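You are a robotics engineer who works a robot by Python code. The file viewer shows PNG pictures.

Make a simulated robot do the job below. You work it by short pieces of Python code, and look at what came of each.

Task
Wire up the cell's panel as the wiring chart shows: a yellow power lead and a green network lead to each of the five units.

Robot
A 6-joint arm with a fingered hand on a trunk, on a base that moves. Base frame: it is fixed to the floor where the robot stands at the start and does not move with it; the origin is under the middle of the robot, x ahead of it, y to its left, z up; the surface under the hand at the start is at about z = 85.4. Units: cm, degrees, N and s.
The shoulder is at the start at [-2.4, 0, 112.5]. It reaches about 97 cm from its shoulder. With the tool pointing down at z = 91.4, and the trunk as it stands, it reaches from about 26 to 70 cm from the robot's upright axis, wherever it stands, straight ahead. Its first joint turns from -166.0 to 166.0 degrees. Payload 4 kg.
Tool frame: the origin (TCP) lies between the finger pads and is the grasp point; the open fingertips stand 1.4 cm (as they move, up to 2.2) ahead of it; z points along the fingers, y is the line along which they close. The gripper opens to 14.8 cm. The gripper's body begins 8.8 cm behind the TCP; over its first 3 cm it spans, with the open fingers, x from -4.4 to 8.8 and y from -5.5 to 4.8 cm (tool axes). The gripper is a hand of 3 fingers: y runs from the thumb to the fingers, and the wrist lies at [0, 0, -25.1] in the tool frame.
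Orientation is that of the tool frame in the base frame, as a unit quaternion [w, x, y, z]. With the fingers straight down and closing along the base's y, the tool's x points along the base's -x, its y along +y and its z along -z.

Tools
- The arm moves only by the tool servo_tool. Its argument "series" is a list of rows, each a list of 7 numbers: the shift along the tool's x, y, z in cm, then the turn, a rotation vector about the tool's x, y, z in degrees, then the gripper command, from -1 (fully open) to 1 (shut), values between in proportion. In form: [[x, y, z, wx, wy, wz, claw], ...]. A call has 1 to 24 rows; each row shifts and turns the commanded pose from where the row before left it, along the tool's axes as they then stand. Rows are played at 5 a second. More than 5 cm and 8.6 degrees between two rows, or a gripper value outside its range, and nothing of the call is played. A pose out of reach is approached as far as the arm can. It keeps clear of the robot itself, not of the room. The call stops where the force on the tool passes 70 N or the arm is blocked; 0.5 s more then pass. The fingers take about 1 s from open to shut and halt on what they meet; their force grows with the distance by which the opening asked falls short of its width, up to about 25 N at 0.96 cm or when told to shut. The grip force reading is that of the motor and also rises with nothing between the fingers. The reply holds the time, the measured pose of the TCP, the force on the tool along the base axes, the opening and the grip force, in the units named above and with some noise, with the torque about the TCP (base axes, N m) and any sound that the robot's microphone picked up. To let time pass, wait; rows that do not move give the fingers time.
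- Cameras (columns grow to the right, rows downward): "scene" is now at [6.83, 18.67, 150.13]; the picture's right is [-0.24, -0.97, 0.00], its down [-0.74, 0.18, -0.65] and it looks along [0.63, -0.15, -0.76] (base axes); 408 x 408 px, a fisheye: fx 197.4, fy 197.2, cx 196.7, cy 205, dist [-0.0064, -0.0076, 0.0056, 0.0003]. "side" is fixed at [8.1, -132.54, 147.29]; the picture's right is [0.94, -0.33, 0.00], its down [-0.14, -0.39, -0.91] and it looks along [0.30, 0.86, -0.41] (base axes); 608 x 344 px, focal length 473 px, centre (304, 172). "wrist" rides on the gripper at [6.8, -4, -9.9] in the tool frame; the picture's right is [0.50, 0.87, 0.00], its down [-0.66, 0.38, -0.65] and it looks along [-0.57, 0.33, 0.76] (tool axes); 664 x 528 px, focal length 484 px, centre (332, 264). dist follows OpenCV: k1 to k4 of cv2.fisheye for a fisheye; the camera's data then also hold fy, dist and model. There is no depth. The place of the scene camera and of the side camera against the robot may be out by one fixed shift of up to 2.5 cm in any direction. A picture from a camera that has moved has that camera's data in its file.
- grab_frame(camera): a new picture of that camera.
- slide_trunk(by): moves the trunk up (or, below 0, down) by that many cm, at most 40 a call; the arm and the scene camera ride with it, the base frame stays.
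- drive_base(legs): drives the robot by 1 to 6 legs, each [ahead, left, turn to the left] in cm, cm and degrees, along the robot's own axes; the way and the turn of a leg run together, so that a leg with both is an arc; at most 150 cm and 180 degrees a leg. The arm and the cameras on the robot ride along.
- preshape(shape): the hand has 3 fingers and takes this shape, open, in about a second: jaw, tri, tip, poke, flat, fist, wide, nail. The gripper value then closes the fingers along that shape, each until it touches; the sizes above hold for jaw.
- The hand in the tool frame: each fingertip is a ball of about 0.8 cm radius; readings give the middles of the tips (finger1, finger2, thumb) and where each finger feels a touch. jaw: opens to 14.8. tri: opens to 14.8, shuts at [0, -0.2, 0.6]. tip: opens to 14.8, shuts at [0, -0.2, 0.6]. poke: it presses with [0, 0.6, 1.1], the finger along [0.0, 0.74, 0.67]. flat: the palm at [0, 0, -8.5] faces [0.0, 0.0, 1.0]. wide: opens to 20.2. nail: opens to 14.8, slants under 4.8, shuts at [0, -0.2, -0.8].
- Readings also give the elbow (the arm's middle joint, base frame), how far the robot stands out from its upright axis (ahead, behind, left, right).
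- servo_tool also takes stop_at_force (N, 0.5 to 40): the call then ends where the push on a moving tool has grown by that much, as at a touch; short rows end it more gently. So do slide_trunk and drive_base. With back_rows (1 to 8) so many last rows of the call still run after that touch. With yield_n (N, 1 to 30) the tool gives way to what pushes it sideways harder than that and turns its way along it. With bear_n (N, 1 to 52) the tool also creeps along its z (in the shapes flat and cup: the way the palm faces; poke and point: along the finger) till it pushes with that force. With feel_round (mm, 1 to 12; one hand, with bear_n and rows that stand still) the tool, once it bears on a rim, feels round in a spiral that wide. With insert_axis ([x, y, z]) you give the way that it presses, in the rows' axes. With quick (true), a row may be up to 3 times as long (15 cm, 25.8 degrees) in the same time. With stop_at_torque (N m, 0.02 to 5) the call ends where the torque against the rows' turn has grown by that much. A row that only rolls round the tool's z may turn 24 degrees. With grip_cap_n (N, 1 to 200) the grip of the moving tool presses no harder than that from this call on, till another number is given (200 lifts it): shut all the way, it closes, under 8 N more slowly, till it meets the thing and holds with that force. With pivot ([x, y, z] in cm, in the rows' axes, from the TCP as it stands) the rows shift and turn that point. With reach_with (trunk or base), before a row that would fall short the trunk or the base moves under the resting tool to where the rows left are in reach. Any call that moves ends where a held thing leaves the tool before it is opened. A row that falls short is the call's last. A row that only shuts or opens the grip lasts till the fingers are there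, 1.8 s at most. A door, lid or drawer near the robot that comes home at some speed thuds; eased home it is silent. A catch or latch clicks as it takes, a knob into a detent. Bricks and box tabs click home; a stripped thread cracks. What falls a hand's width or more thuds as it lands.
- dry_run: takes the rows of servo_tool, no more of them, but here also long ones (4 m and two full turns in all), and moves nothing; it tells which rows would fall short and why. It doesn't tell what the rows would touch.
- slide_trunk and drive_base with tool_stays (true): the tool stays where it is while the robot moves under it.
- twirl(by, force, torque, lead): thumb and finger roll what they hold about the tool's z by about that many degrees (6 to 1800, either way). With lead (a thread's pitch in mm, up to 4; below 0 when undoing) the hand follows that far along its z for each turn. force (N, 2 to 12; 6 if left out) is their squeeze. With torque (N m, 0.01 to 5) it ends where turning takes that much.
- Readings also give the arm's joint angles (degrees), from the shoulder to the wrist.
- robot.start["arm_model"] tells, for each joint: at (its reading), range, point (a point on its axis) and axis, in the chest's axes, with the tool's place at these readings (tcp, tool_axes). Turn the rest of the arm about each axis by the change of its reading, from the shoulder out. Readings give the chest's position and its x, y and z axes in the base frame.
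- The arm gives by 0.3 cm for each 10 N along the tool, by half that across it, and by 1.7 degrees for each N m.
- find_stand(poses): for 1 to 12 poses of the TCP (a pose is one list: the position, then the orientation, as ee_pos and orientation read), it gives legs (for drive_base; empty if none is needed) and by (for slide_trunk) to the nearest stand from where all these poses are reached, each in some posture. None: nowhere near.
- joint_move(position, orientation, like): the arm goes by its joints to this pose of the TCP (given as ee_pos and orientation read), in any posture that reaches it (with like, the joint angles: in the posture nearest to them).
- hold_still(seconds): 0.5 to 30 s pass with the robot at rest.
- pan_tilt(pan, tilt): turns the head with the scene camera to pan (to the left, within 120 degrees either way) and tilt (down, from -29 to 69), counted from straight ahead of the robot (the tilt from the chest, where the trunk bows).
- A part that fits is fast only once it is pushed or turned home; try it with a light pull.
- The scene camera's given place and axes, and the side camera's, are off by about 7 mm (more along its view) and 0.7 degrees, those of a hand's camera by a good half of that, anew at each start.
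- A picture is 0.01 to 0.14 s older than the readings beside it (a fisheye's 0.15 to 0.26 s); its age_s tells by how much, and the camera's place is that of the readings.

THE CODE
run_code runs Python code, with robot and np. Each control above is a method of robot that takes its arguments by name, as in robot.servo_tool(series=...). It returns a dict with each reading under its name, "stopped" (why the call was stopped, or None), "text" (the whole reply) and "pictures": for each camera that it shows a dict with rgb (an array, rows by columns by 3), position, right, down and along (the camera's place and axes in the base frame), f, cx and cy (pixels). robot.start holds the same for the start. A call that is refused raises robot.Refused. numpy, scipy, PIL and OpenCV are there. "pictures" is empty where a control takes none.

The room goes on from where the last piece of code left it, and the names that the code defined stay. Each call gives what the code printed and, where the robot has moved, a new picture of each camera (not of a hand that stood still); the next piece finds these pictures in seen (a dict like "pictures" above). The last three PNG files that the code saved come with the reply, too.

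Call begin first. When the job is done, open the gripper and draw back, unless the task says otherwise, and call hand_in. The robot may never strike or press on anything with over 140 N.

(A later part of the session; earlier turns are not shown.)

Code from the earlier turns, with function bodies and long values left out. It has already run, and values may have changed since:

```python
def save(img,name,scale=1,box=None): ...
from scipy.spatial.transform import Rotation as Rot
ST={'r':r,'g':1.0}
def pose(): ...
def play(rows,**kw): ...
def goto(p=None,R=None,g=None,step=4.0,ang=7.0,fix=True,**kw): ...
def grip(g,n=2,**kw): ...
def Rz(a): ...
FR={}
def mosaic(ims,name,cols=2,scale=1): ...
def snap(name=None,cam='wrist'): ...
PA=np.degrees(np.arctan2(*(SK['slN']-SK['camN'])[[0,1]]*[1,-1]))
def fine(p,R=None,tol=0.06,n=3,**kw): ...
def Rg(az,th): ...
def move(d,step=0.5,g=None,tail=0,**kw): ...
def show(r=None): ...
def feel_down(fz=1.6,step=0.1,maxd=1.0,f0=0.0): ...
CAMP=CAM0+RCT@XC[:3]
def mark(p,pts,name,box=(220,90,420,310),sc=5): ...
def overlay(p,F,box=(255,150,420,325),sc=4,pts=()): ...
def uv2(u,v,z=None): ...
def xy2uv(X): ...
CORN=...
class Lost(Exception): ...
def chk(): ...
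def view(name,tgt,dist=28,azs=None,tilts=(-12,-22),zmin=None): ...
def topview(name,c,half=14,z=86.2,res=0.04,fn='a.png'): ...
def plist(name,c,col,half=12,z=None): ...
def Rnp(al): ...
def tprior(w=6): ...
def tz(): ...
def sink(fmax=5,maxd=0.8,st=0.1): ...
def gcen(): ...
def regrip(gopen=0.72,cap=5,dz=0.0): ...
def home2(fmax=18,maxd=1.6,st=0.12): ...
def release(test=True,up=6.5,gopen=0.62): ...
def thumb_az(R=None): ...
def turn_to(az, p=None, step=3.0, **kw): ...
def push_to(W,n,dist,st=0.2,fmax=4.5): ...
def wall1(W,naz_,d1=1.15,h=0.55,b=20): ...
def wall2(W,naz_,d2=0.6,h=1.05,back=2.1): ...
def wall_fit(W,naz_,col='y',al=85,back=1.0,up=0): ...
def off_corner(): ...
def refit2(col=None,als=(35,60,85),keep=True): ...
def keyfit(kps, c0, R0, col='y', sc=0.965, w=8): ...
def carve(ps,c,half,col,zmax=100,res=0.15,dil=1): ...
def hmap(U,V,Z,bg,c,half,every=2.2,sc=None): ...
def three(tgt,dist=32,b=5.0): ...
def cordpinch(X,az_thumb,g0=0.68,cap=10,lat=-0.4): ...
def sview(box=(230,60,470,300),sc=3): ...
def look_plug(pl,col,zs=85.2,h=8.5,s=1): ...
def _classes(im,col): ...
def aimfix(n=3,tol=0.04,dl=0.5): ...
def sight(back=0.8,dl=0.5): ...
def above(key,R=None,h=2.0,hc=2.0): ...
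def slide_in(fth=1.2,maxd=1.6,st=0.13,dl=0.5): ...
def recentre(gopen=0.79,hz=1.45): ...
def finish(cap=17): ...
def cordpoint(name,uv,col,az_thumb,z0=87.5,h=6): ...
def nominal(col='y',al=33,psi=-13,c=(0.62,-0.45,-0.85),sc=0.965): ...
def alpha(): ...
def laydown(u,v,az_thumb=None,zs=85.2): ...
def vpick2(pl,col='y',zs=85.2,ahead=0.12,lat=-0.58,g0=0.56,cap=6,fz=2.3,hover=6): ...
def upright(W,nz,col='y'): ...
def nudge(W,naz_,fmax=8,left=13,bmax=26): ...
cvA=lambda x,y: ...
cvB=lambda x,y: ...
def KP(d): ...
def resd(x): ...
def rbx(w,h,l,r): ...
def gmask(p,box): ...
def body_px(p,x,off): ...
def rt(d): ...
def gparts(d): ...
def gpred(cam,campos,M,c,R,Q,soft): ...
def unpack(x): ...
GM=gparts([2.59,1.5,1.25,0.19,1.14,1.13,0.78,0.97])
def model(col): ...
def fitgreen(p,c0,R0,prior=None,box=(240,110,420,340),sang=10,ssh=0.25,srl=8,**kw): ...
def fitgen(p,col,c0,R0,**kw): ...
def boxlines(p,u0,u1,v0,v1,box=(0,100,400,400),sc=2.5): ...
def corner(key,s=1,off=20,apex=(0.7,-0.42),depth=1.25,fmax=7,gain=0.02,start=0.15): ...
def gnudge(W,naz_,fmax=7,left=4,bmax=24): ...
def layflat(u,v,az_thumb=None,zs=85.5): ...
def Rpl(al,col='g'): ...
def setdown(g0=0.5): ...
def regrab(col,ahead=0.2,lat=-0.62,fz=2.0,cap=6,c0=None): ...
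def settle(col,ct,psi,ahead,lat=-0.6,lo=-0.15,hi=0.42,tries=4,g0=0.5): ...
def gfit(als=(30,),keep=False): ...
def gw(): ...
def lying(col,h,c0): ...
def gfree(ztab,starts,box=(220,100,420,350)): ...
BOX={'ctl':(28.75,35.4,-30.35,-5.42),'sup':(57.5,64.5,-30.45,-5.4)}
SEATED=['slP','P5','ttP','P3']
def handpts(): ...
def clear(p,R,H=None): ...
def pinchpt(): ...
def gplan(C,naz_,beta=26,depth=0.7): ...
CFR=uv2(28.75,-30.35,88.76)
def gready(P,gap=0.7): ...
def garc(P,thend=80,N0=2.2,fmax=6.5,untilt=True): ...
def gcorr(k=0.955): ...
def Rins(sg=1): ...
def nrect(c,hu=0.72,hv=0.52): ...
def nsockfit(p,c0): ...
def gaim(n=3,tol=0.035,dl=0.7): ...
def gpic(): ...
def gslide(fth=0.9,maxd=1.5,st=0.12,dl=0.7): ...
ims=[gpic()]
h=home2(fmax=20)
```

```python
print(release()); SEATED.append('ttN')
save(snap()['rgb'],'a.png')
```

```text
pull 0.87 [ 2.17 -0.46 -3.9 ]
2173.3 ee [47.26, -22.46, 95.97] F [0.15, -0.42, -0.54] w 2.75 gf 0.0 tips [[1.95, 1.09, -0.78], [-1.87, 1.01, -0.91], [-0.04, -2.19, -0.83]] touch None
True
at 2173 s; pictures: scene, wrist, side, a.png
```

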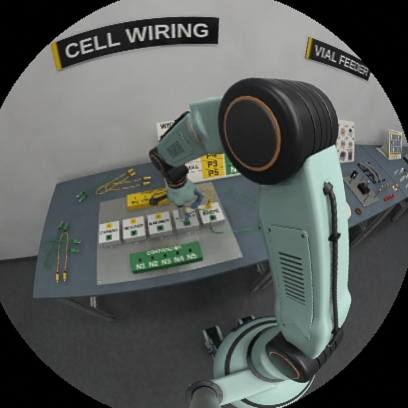

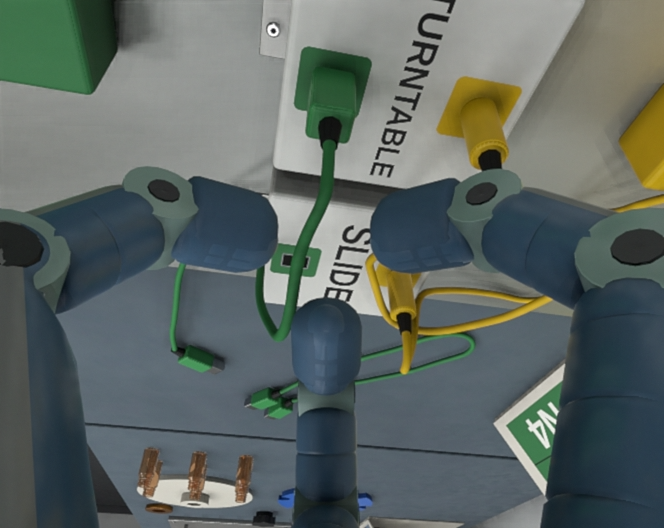

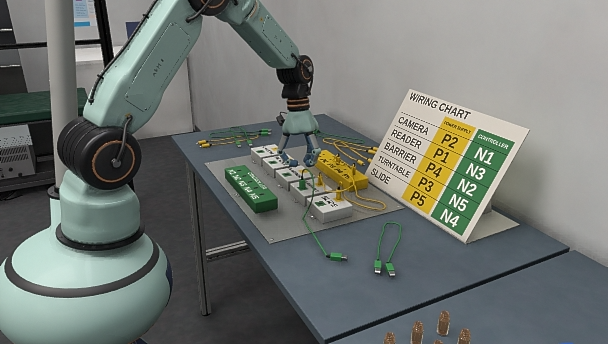

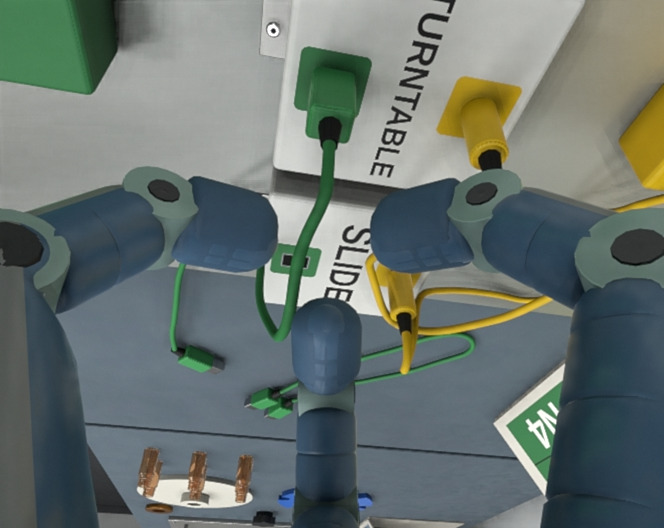

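```python
move([0,0,6],1.5); grip(-0.6,4); tgt=uv2(40,-52,85.5); p=view('v1',tgt,dist=34); topview('v1',tgt,half=20,res=0.05); Y=plist('v1',tgt,'g',half=18)
def gnom(al=0,psi=-12,c=(0.85,-0.5,-0.7)):
    R=Rz(psi)@Rnp(al); c=np.array(c); ST['roll']=0
    ST['F']=dict(x=np.r_[c,0,0,0],R=R,tip=c+GM['L']*R[:,2],rms=0,col='g'); ST['T']=ST['F']['tip'].copy()
tips0=ST['r']['fingertips']; ST['r']['fingertips']=[[1.1,0.89,-0.83],[-1.01,0.83,-0.94],[-0.03,-1.64,-0.79]]; gnom()
for S in ([],['N5']):
    SEATED+=S
    for nm,C,azs in(('CFR',CFR,(-15,0,15,30)),('CRR',uv2(35.4,-30.35,88.76),(75,90,105,120,135,150,165,180)),('R',CORN['R'][0],(-15,0,15,30)),('RR',CORN['RR'][0],(75,90,105,120))):
        print(S,nm,[(az,round(float(c[0]),1),c[1]) for az in azs for c in [gplan(C,PA+az)['cl']]])
SEATED.remove('N5'); ST['r']['fingertips']=tips0
```

```text
plug [ 37.51 -56.89] az -30.8 2.65 1.81
Traceback (most recent call last):
  File "code205", line 9, in <module>
    print(S,nm,[(az,round(float(c[0]),1),c[1]) for az in azs for c in [gplan(C,PA+az)['cl']]])
                                                                       ~~~~~^^^^^^^^^
  File "code194", line 28, in gplan
    G=pinchpt(); up=np.cross(w,a); up*=np.sign(up[0]*a[2]-up[2]*a[0]); E=T+(0.56 if ST['roll'] else 0.39)*up
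  File "code194", line 24, in pinchpt
    F=ST['F']; a=F['R'][:,2]; T=ST['T']; tc=ST['r']['touch']; tips=np.array(ST['r']['fingertips'])
                                            ~~~~~~~^^^^^^^^^
KeyError: 'touch'
at 2179 s; pictures: scene, wrist, side, a.png
```

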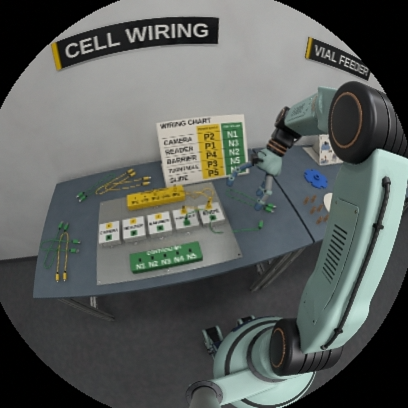

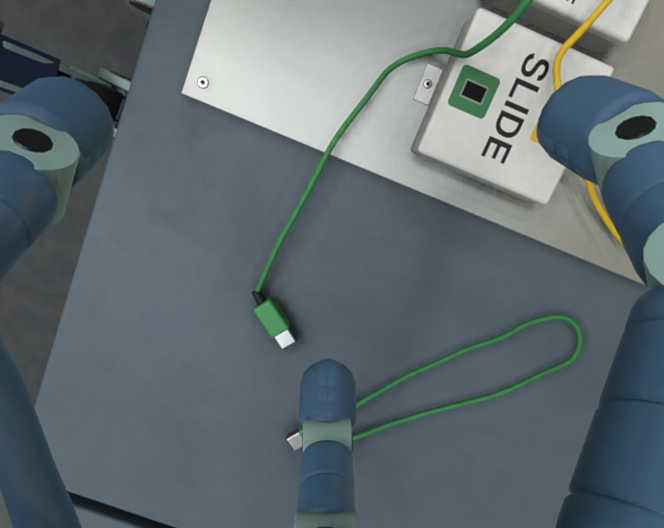

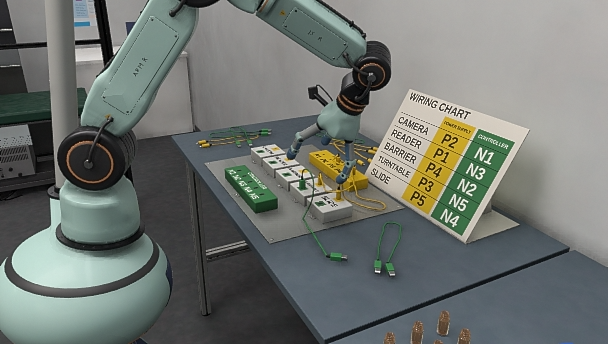

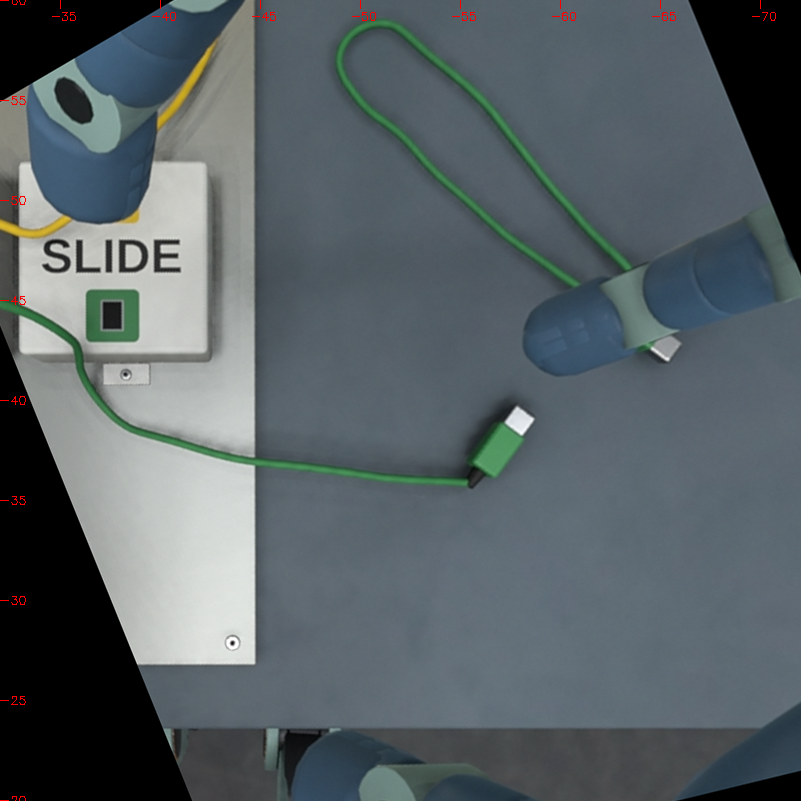

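```python
def pinchpt():
    F=ST['F']; a=F['R'][:,2]; T=ST['T']; tips=np.array(ST['r']['fingertips'])
    M=(tips[0]+tips[2])/2+[0,0,0.1]; return T+a*((M-T)@a)
for S in ([],['N5']):
    SEATED+=S
    for nm,C,azs in(('CFR',CFR,(-15,0,15,30)),('CRR',uv2(35.4,-30.35,88.76),(75,90,105,120,135,150,165,180)),('R',CORN['R'][0],(-15,0,15,30)),('RR',CORN['RR'][0],(75,90,105,120))):
        print(S,nm,[(az,round(float(c[0]),1),c[1]) for az in azs for c in [gplan(C,PA+az)['cl']]])
SEATED.remove('N5'); ST['r']['fingertips']=tips0; print(SEATED)
```

```text
[] CFR [(-15, 0.3, 'ctl21'), (0, 1.1, 'ctl22'), (15, 1.5, 'ctl2'), (30, 1.3, 'ctl3')]
[] CRR [(75, 0.3, 'ctl21'), (90, 1.1, 'ctl22'), (105, 1.5, 'ctl2'), (120, 1.3, 'ctl3'), (135, 0.8, 'ctl4'), (150, 0.2, 'ctl4'), (165, -0.3, 'ctl4'), (180, -0.8, 'ctl3')]
[] R [(-15, 0.3, 'sl21'), (0, 0.7, 'slP_27'), (15, 0.1, 'slP_27'), (30, 0.7, 'slP_27')]
[] RR [(75, 0.3, 'sl21'), (90, 1.0, 'slP_27'), (105, 1.2, 'slP_27'), (120, 0.9, 'slP_5')]
['N5'] CFR [(-15, -0.1, 'N5_22'), (0, 0.8, 'N5_22'), (15, 1.1, 'N5_27'), (30, 0.8, 'N5_27')]
['N5'] CRR [(75, 0.3, 'N5_22'), (90, 1.1, 'ctl22'), (105, 0.9, 'N5_27'), (120, 0.8, 'N5_27'), (135, 0.8, 'ctl4'), (150, 0.2, 'ctl4'), (165, -0.8, 'N5_5'), (180, -1.2, 'N5_5')]
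['N5'] R [(-15, 0.3, 'sl21'), (0, 0.7, 'slP_27'), (15, 0.1, 'slP_27'), (30, 0.7, 'slP_27')]
['N5'] RR [(75, 0.3, 'sl21'), (90, 1.0, 'slP_27'), (105, 1.2, 'slP_27'), (120, 0.9, 'slP_5')]
['slP', 'P5', 'ttP', 'P3', 'ttN']
at 2179 s; pictures: none, as the robot has not moved
```

```python
def glying(h,c0,psi0):
    p=snap('n1'); best=None
    for rl in (ST['roll'],90-ST['roll']):
        hz=0.72 if rl else 0.58; zk=-0.03-hz+h
        pr=lambda c,R:[R[2,2]*40,(c[2]-zk+0.2)*3,R[2,1 if rl else 0]*40]
        G=fitgreen(p,[c0[0],c0[1],zk],Rz(psi0)@Rnp(0)@Rz(rl),prior=pr,sang=20,ssh=0.6,box=(210,100,430,350))
        if best is None or G['rms']<best[0]['rms']-0.03: best=(G,rl,zk)
        if best[0]['rms']<0.17: break
    G,rl,zk=best; ST['roll']=rl; c=G['x'][:3]; k=(zk-CAMP[2])/(c[2]-CAMP[2]); ct=CAMP+k*(c-CAMP); a=G['R'][:,2]; psi=np.degrees(np.arctan2(a[1],a[0]))
    print('lying c',ct,'psi %.1f k %.3f rms %.2f roll %d'%(psi,k,G['rms'],rl))
    return ct,psi,G['rms'],overlay(p,G,(220,110,420,340),2)
def gclose(ahead=0.85,lat=-0.62,psi0=-11,fz=1.8,ims=None):
    ims=[] if ims is None else ims
    try:
        for i in range(4):
            ct,psi,rms,im=glying(0.25,(ahead,lat),psi0); dp=float(np.clip(psi-psi0,-8,8)) if abs(psi-psi0)>2.5 else 0
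            e=np.r_[ct[:2],0]-Rz(dp)@[ahead,lat,0]
            if i==0: ims.append(im)
            if rms>0.3 or np.linalg.norm(e)>1.0 or abs(psi-psi0)>20: raise Lost('lying fit')
            if np.linalg.norm(e)<0.09 and dp==0 or i==3: break
            play([[float(e[0]),float(e[1]),0,0,0,dp,ST['g']]]+[[0,0,0,0,0,0,ST['g']]]*2)
        move([0,0,-0.25],0.25,tail=1); feel_down(fz-0.6,0.1,0.6)
        grip(1.0,6,grip_cap_n=6,bear_n=fz); show(); ims.append(mark(snap(),[],None,(220,110,420,340),2))
        move([0,0,0.8],0.4,tail=2); grip(1.0,3,grip_cap_n=8); grip(1.0,1,grip_cap_n=5); show(); chk()
        ims.append(gfit((0,15)))
    finally: mosaic(ims,'pick.png',4)
def gpick(pl,zs=85.2,ahead=0.85,lat=-0.62,psi0=-11,g0=0.5,hover=6):
    ST['roll']=0; R=Rg(pl['az']+90+psi0,0); grip(g0,3,grip_cap_n=6) if abs(ST['g']-g0)>0.045 else None
    pg=np.array(pl['c'])-R@[ahead,lat,0]; pg[2]=zs
    goto(pg+[0,0,hover],R); r=goto(pg+[0,0,2.0],R,step=1.5,stop_at_force=5)
    if r['stopped']: raise Lost('stopped')
    fine(pg+[0,0,2.0],R); r=move([0,0,-1.6],0.4,stop_at_force=3)
    ok,f=feel_down(1.0,0.12,1.2); z0=pose()[0][2]; print('touch at',round(z0,2),ST['r'].get('touch'))
    if not ok or abs(z0-zs+0.15)>0.45: show(); raise Lost('odd touch')
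    move([0,0,0.3],0.3,tail=2); gclose(ahead,lat,psi0)
q=look_plug(Y[0],'g',85.2); gpick(q)
```

```text
plug [ 37.54 -56.98] az -27.6 2.67 1.73 moved [ 0.03 -0.09]
goto err 0.3153867615524851 0.1830628296782943
touch at 85.09 [None, [-1.88, 0.98, 0.04], None]
lying c [ 1.04 -0.48 -0.36] psi -9.9 k 1.023 rms 0.14 roll 0
lying c [ 0.84 -0.58 -0.36] psi -9.7 k 1.022 rms 0.13 roll 0
2204.6 ee [43.77, -51.47, 84.84] F [0.03, 0.04, 1.54] w 1.79 gf 6.0 tips [[1.2, 0.91, -0.9], [-1.1, 0.6, -0.93], [0.02, -1.69, -0.95]] touch [[1.12, 0.31, -0.47], [-1.06, 0.04, -0.78], [0.0, -1.17, -0.72]]
2206.8 ee [43.9, -51.48, 85.68] F [0.22, 0.22, -0.11] w 1.47 gf 5.7 tips [[1.05, 0.9, -0.92], [-0.95, 0.73, -1.05], [0.06, -1.66, -0.82]] touch [[0.89, 0.25, -0.76], [-0.69, 0.24, -0.84], [0.13, -1.1, -0.84]]
alpha 5 psi -6 yaw -5.5 rms 0.12 T [ 3.3  -0.79 -0.69] c [ 0.89 -0.54 -0.91] w [0.1  0.99 0.06]
at 2207 s; pictures: scene, wrist, side, pick.png
```

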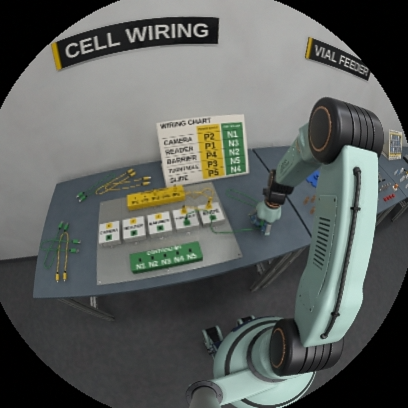

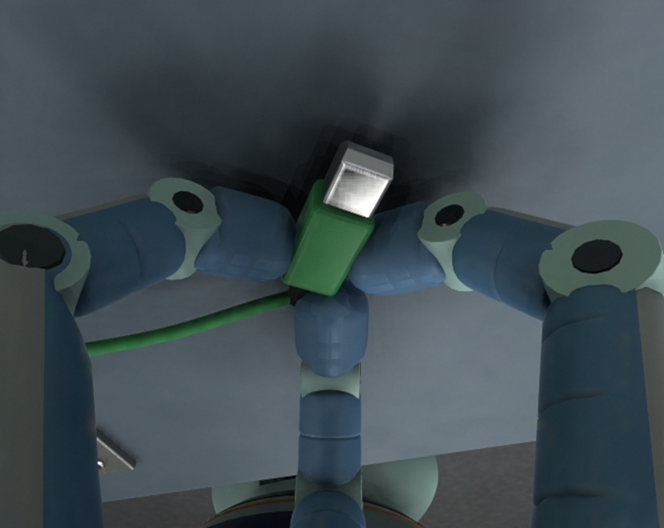

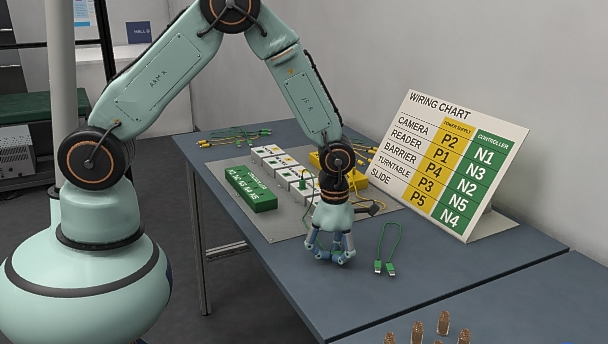

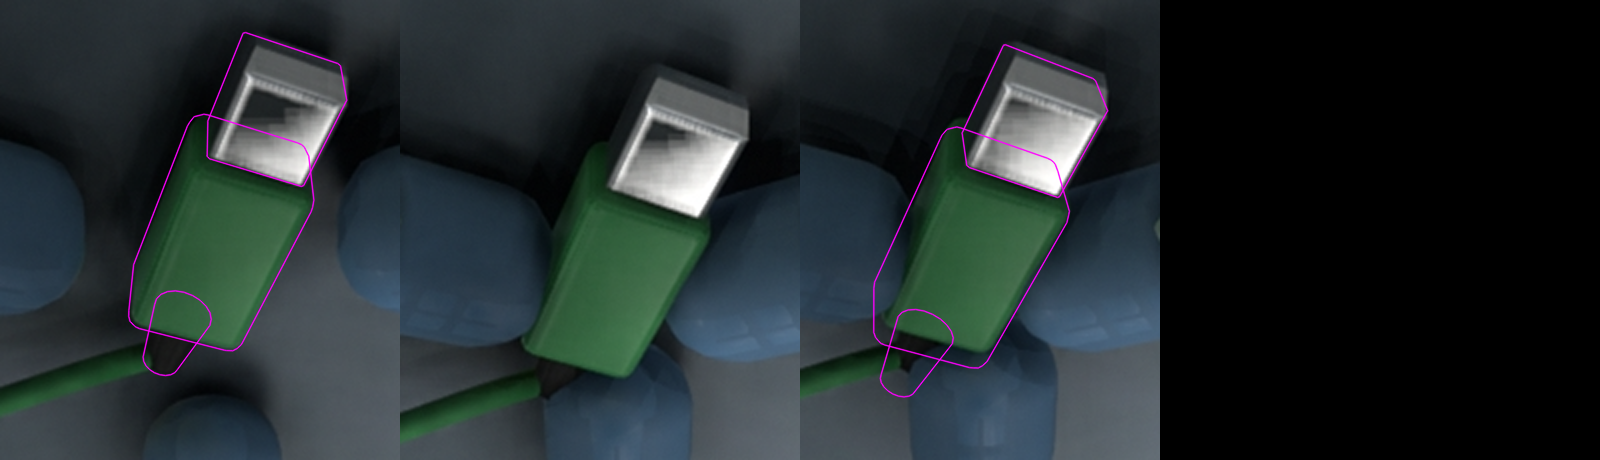

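```python
def gsetal(al):
    F=ST['F']; a=F['R'][:,2]; w=gw(); d=al-np.degrees(np.arcsin(a[2])); Q=Rot.from_rotvec(-w*np.radians(d)).as_matrix()
    F['R']=Q@F['R']; F['x'][:3]=F['tip']-GM['L']*F['R'][:,2]; print('alpha',np.degrees(np.arcsin(F['R'][2,2])))
gsetal(-1); P=gplan(CFR,PA+15,beta=28); print(P['cl'],P['L'],P['th0'],P['G'])
ims=[gready(P)]
try: ims+=garc(P)
finally: mosaic(ims,'a.png',4)
```

```text
alpha -0.9894130334975803
(np.float64(1.2747758115715955), 'ctl2') 2.801517846751151 19.022543661012424 [ 0.54 -0.52 -0.64]
f0 [-0.27 -0.39 -0.17] None
contact after 0.48 [-0.6 -0.2  0. ]
22:0.6,-0.0,0.0(-0.28) 27:0.7,0.0,0.4(-0.13) 29:1.4,0.2,-0.6(-0.15) 36:1.5,0.8,-0.1(-0.31) 35:0.9,-0.2,0.2(0.04) 38:1.3,-0.1,0.0(0.14) 40:1.9,0.2,-0.2(0.03) 44:2.0,-0.3,0.0(0.17) 50:3.3,0.1,1.0(0.03) 47:1.9,0.3,0.2(0.20) 50:1.5,0.6,0.1(0.20) 54:1.4,-0.0,0.1(0.09) 57:0.5,0.6,0.2(0.01) 61:1.3,0.4,0.0(-0.03) 64:0.7,0.6,0.2(0.15) 70:1.4,0.2,0.5(0.03) 72:0.9,0.5,0.6(0.02) 75:-0.1,0.3,0.3(0.09) 79:-0.4,0.7,-0.1(-0.07) 85:-0.3,0.5,0.2(0.16)
2239.3 ee [31.57, -27.22, 90.72] F [-0.17, 0.21, 0.01] w 1.16 gf 4.7 tips [[0.69, 0.49, -1.17], [-0.91, 0.81, -0.88], [0.05, -1.46, -0.8]] touch [None, [-0.57, 0.17, -0.2], [-0.39, -0.97, -0.16]]
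STOPPED: stopped in row 3: the held thing left the tool; the commanded pose is now the measured one
22:-0.4,0.2,0.2
2241.3 ee [31.57, -27.23, 90.74] F [0.03, -0.01, 0.03] w 0.0 gf 5.3 tips [[0.57, 0.34, -0.7], [-0.72, 0.42, -0.63], [0.07, -0.81, -0.61]] touch None
Traceback (most recent call last):
  File "code208", line 6, in <module>
    try: ims+=garc(P)
              ~~~~^^^
  File "code196", line 26, in garc
    print(' '.join(out)); ims.append(pic()); chk()
                                             ~~~^^
  File "code59", line 6, in chk
    if not held(): show(); raise Lost('plug not held')
                           ^^^^^^^^^^^^^^^^^^^^^^^^^^^
Lost: plug not held
at 2241 s; pictures: scene, wrist, side, a.png
```

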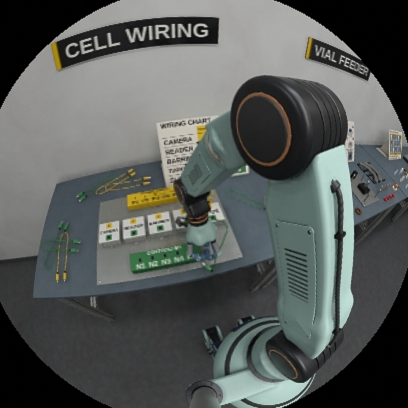

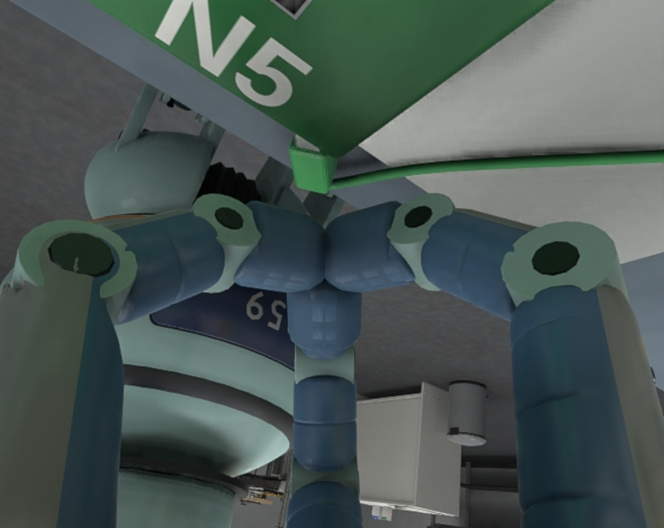

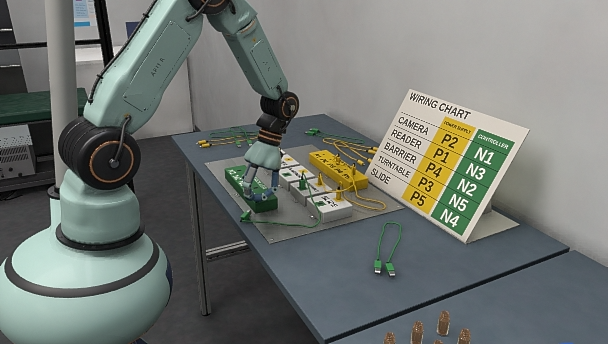

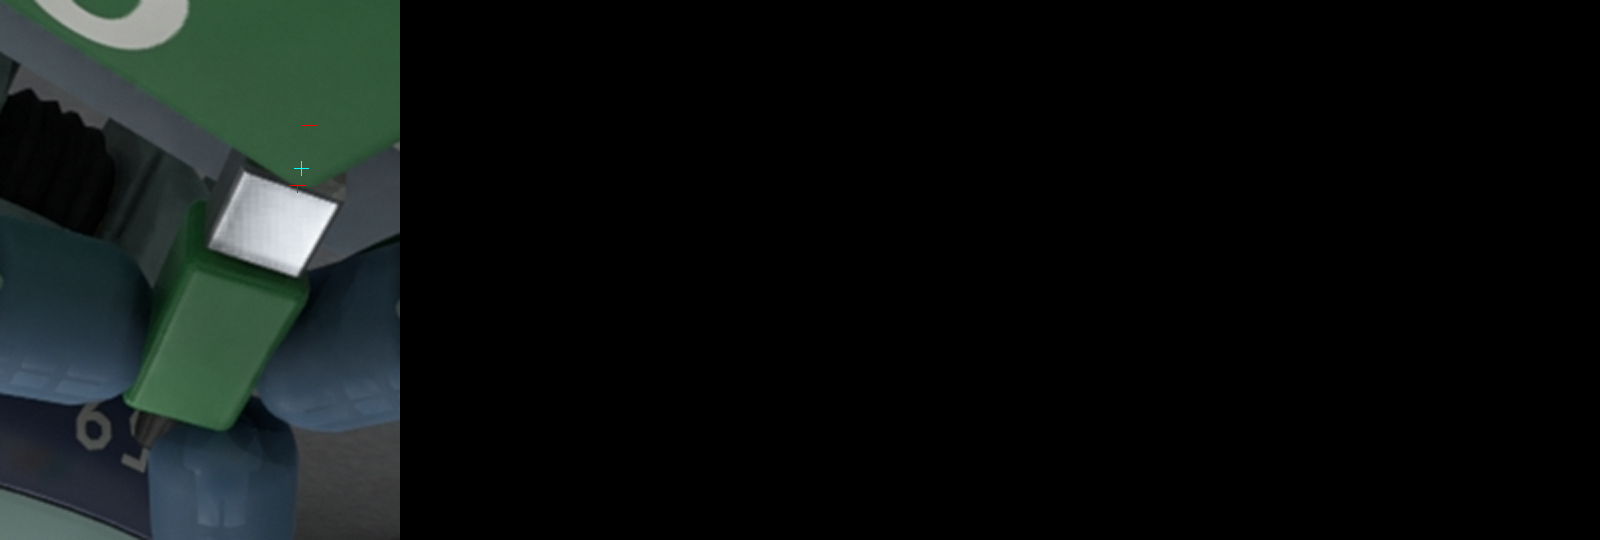

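```python
move(-P['n']*1.0+[0,0,5],1.0); goto(pose()[0]+[0,0,5],Rg(thumb_az(),0)); grip(-0.6,4)
tgt=uv2(31,-35,85.5); p=view('v1',tgt,dist=30); topview('v1',tgt,half=14,res=0.035); Y=plist('v1',tgt,'g',half=12,z=86.1)
```

```text
goto err 0.30430248109405766 0.2565029733892049
  plug [ 25.39 -31.43] az 45.9 2.5 1.59
at 2248 s; pictures: scene, wrist, side, a.png
```

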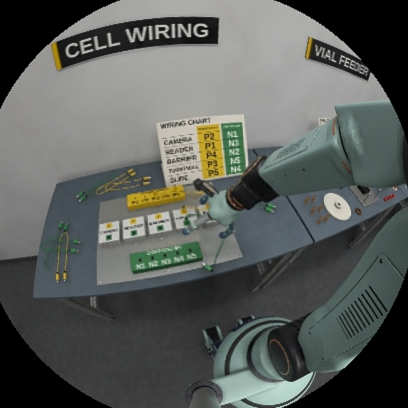

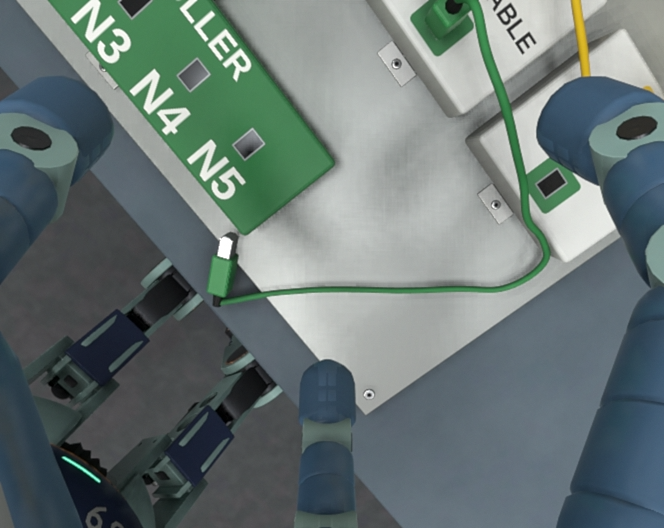

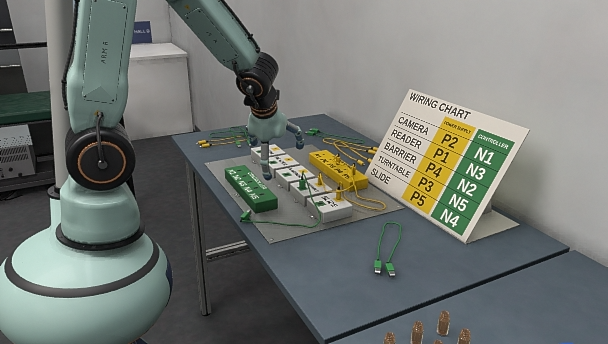

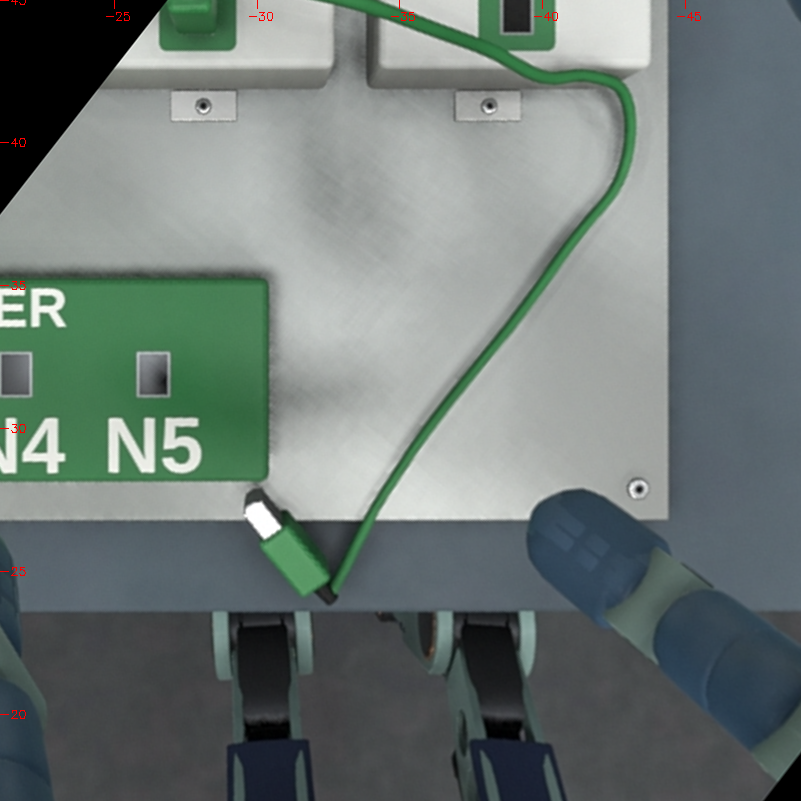

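```python
grip(0.55,5); q=look_plug(Y[0],'g',85.35)
for ps in(0,-11,-20):
    R=Rg(q['az']+90+ps,0); pg=np.array(q['c'])-R@[0.85,-0.62,0]; pg[2]=85.6; H=handpts(); H[:,3]-=0; 
    X=H[:,:3]@R.T+pg; U=np.array([xy2uv(x)[:2] for x in X]); b=BOX['ctl']
    d=np.linalg.norm(np.stack([np.maximum(0,np.maximum(b[0]-U[:,0],U[:,0]-b[1])),np.maximum(0,np.maximum(b[2]-U[:,1],U[:,1]-b[3])),np.maximum(0,X[:,2]-88.76)],1),axis=1)-H[:,3]; print(ps,d.min(),U[[0,9,18]])
save(mark(FR['lk'],[],None,(180,40,480,340),3),'a.png')
```

```text
plug [ 25.27 -31.64] az 46.6 2.52 1.55 moved [-0.09 -0.23]
0 0.20823826000127732 [[ 27.22 -32.4 ]
 [ 24.15 -34.85]
 [ 23.58 -30.87]]
-11 1.1741911481212117 [[ 27.04 -32.75]
 [ 23.56 -34.58]
 [ 23.76 -30.57]]
-20 1.8550000884543594 [[ 26.84 -33.02]
 [ 23.12 -34.28]
 [ 23.94 -30.34]]
at 2254 s; pictures: scene, wrist, side, a.png
```

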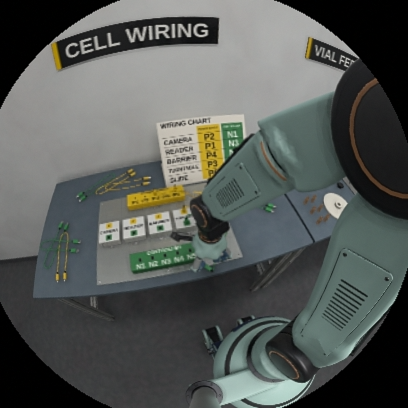

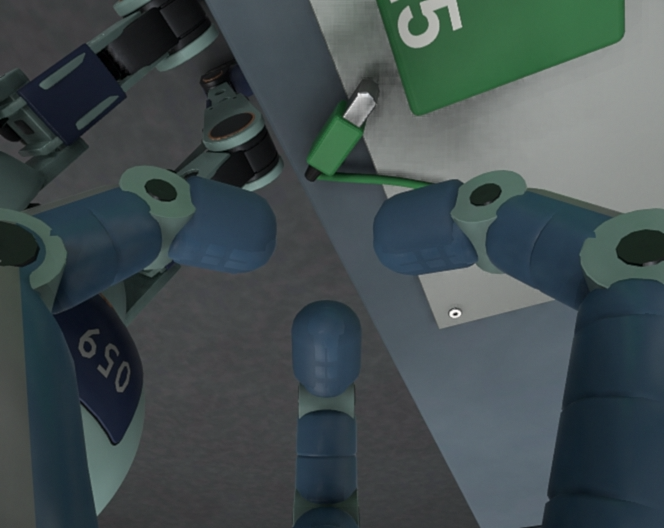

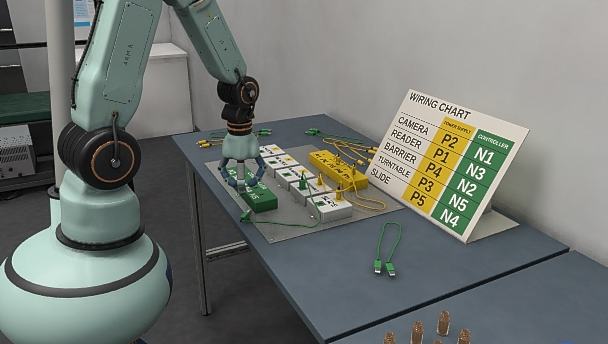

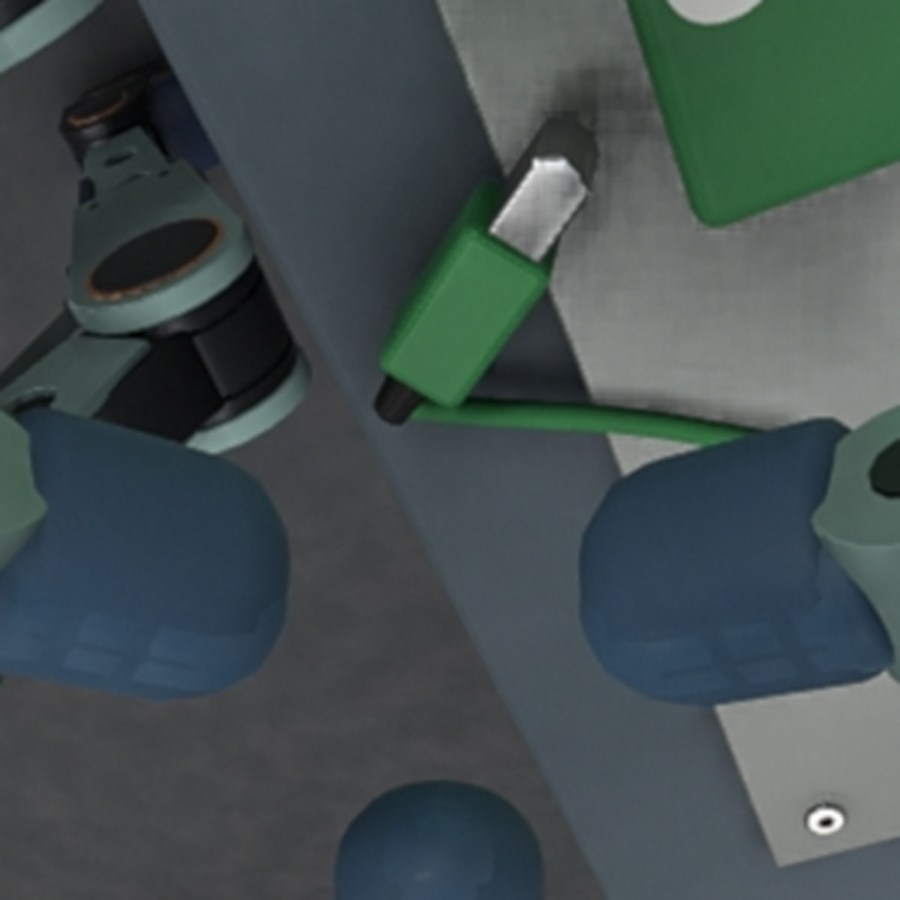

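```python
ST['roll']=90; grip(0.53,3); psi0=-11; R=Rg(q['az']+90+psi0,0); pg=np.array(q['c'])-R@[0.8,-0.55,0]; pg[2]=85.5
goto(pg+[0,0,5],R); r=goto(pg+[0,0,2.0],R,step=1.0,stop_at_force=3); print(r['stopped']); fine(pg+[0,0,2.0],R); r=move([0,0,-1.5],0.4,stop_at_force=2)
ok,f=feel_down(1.0,0.12,1.0); show(); move([0,0,0.25],0.3,tail=2)
ct,psi,rms,im=glying(0.5,(0.8,-0.55),psi0); save(im,'a.png')
```

```text
None
2267.2 ee [29.0, -29.11, 85.36] F [0.21, -0.03, 2.55] w 3.49 gf 0.2 tips [[2.15, 1.24, -0.82], [-2.2, 1.23, -0.85], [-0.07, -2.64, -0.77]] touch [[1.67, 1.08, 0.0], None, None]
lying c [ 0.85 -0.62 -0.25] psi -9.1 k 1.053 rms 0.21 roll 90
at 2268 s; pictures: scene, wrist, side, a.png
```

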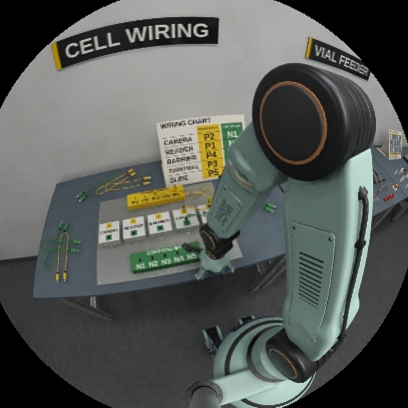

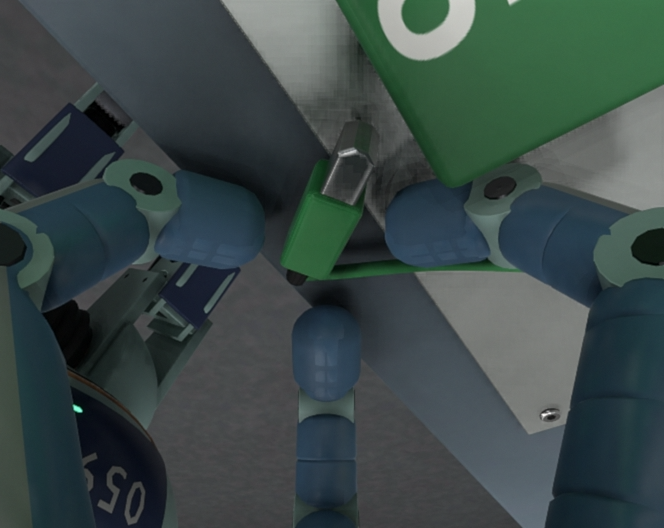

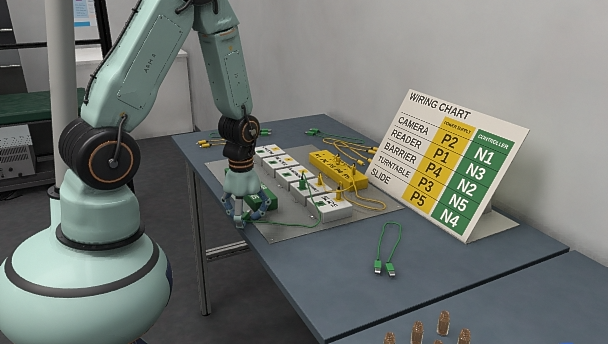

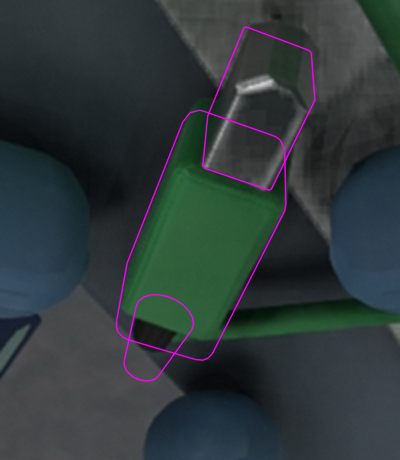

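```python
move([0,0,-0.25],0.25,tail=1); feel_down(1.0,0.1,0.5)
grip(1.0,6,grip_cap_n=6,bear_n=1.6); show(); ims=[mark(snap(),[],None,(220,110,420,340),2)]
move([0,0,0.8],0.4,tail=2); grip(1.0,3,grip_cap_n=8); grip(1.0,1,grip_cap_n=6); show(); ims.append(gfit((0,15))); mosaic(ims,'a.png',2)
```

```text
2272.5 ee [29.07, -28.84, 85.23] F [-0.2, 0.08, 0.89] w 1.14 gf 4.8 tips [[1.05, 0.84, -0.92], [-0.98, 0.59, -0.8], [-0.02, -1.55, -0.8]] touch [[0.87, 0.26, -0.34], [-0.75, 0.15, -0.11], [0.15, -0.96, -0.5]]
2274.8 ee [28.98, -28.83, 86.0] F [0.2, -0.04, -0.18] w 1.06 gf 4.5 tips [[1.05, 0.84, -0.92], [-1.03, 0.75, -0.68], [-0.02, -1.55, -0.8]] touch [[0.86, 0.17, -0.39], [-0.74, 0.09, -0.02], [0.16, -0.93, -0.47]]
alpha -25 psi -9 yaw -10.5 rms 0.39 T [ 3.95 -1.11 -2.33] c [ 1.76 -0.77 -1.31] w [0.18 0.98 0.06]
at 2275 s; pictures: scene, wrist, side, a.png
```

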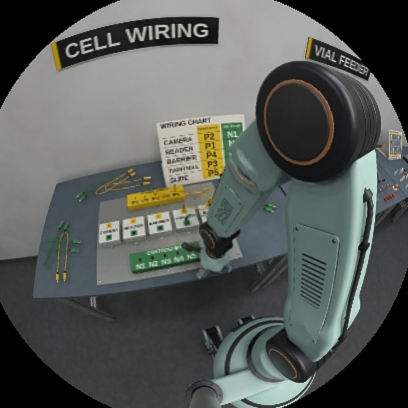

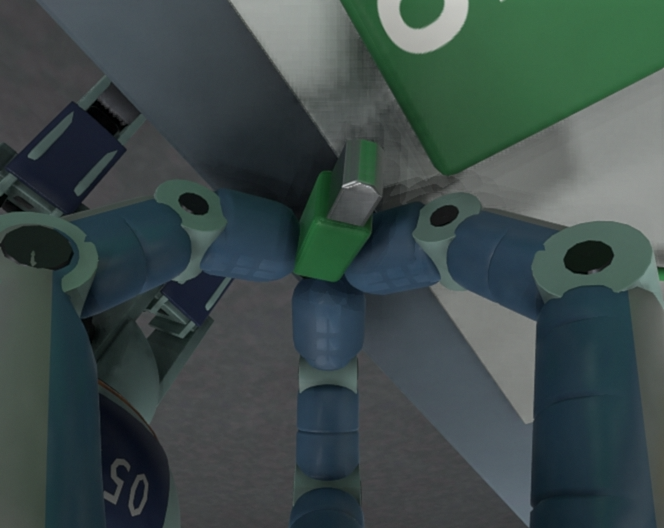

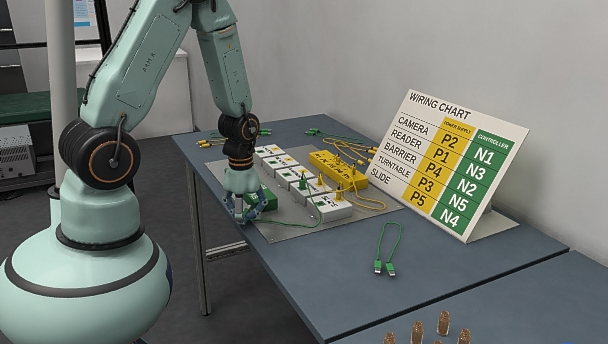

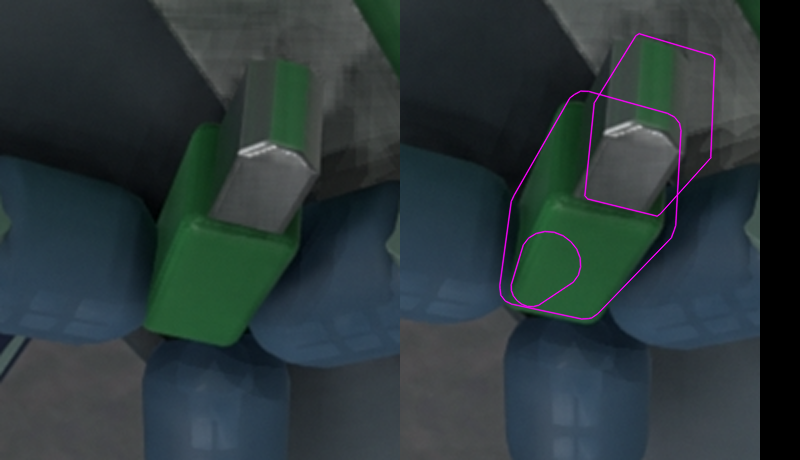

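```python
move([0,0,3.5],0.8); chk(); X=uv2(33,-53,85.2)
goto(uv2(27,-38,89.5),step=1.5); turn_to(14,X+[0,0,4],step=1.5); chk(); goto(X+[0,0,1.0],step=1.0,stop_at_force=3)
ims=[snap()['rgb']]
move([0,0,-0.6],0.2,stop_at_force=2); feel_down(0.9,0.12,0.9); show(); grip(0.76,3); grip(0.48,3); move([0,0,0.3],0.3,tail=3); show()
ct,psi,rms,im=glying(0.25,(0.8,-0.55),-10); ims.append(im); mosaic(ims,'a.png',2)
```

```text
2287.2 ee [39.78, -48.32, 85.26] F [0.1, -0.1, 1.47] w 1.13 gf 5.5 tips [[1.05, 0.84, -0.92], [-1.08, 0.68, -0.78], [-0.06, -1.45, -0.84]] touch [[0.82, 0.24, -0.44], [-0.73, 0.21, -0.14], [0.28, -1.01, -0.42]]
2291.0 ee [39.57, -48.13, 85.39] F [0.03, -0.11, 0.38] w 3.79 gf 0.1 tips [[2.31, 1.38, -0.82], [-2.38, 1.38, -0.78], [0.06, -2.71, -0.76]] touch None
lying c [ 1.73 -0.85 -0.5 ] psi 6.3 k 1.036 rms 0.32 roll 90
at 2291 s; pictures: scene, wrist, side, a.png
```

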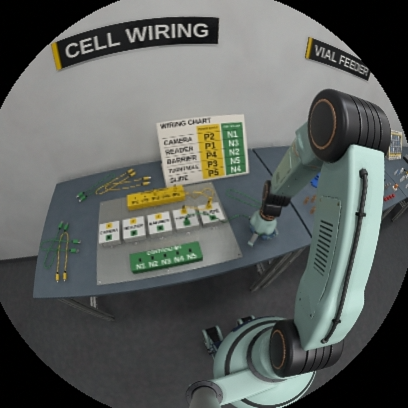

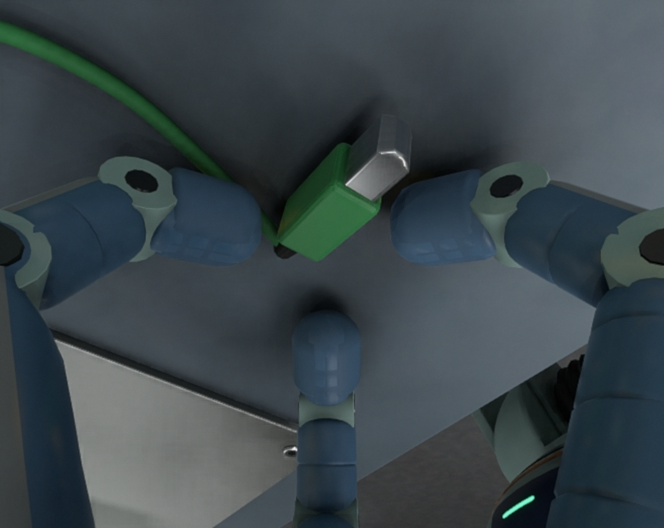

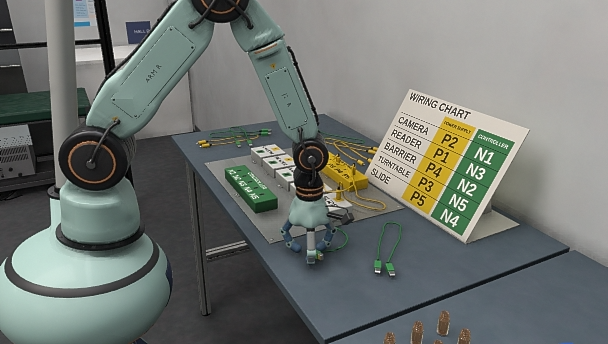

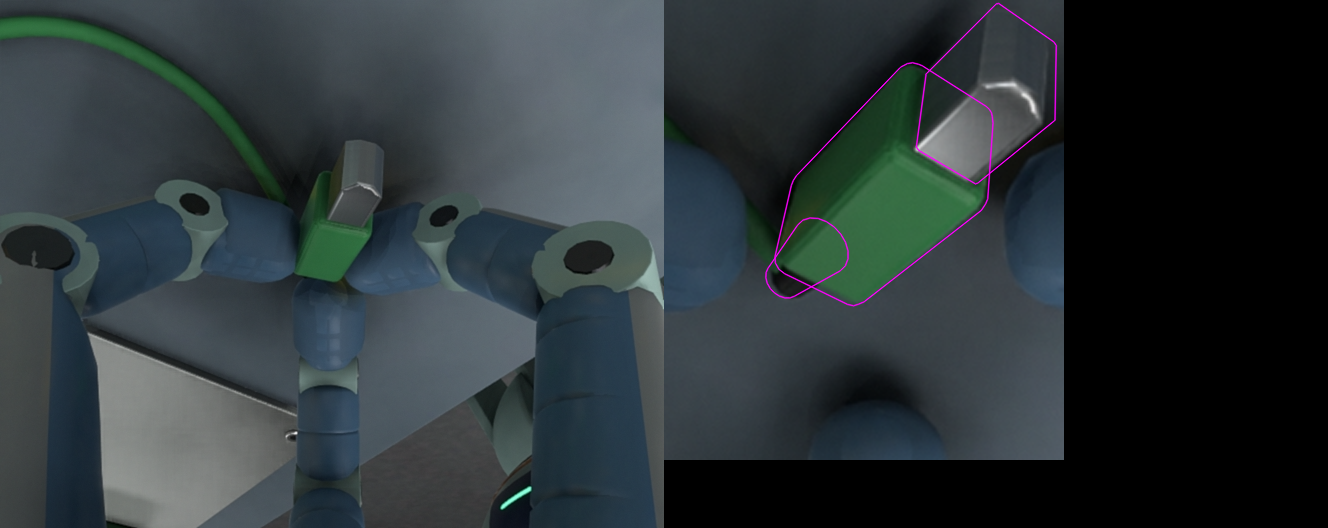

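```python
move([0,0,8],1.0,tail=2,stop_at_force=2); grip(-0.6,4)
tgt=uv2(36,-48,85.5); p=view('v1',tgt,dist=32); topview('v1',tgt,half=18,res=0.045); Y=plist('v1',tgt,'g',half=14)
```

```text
goto err 0.3981205847478879 0.11461868865987127
goto err 0.4310960659365768 0.268289949323138
  plug [ 29.26 -57.71] az -3.7 2.7 1.73
at 2300 s; pictures: scene, wrist, side, a.png
```

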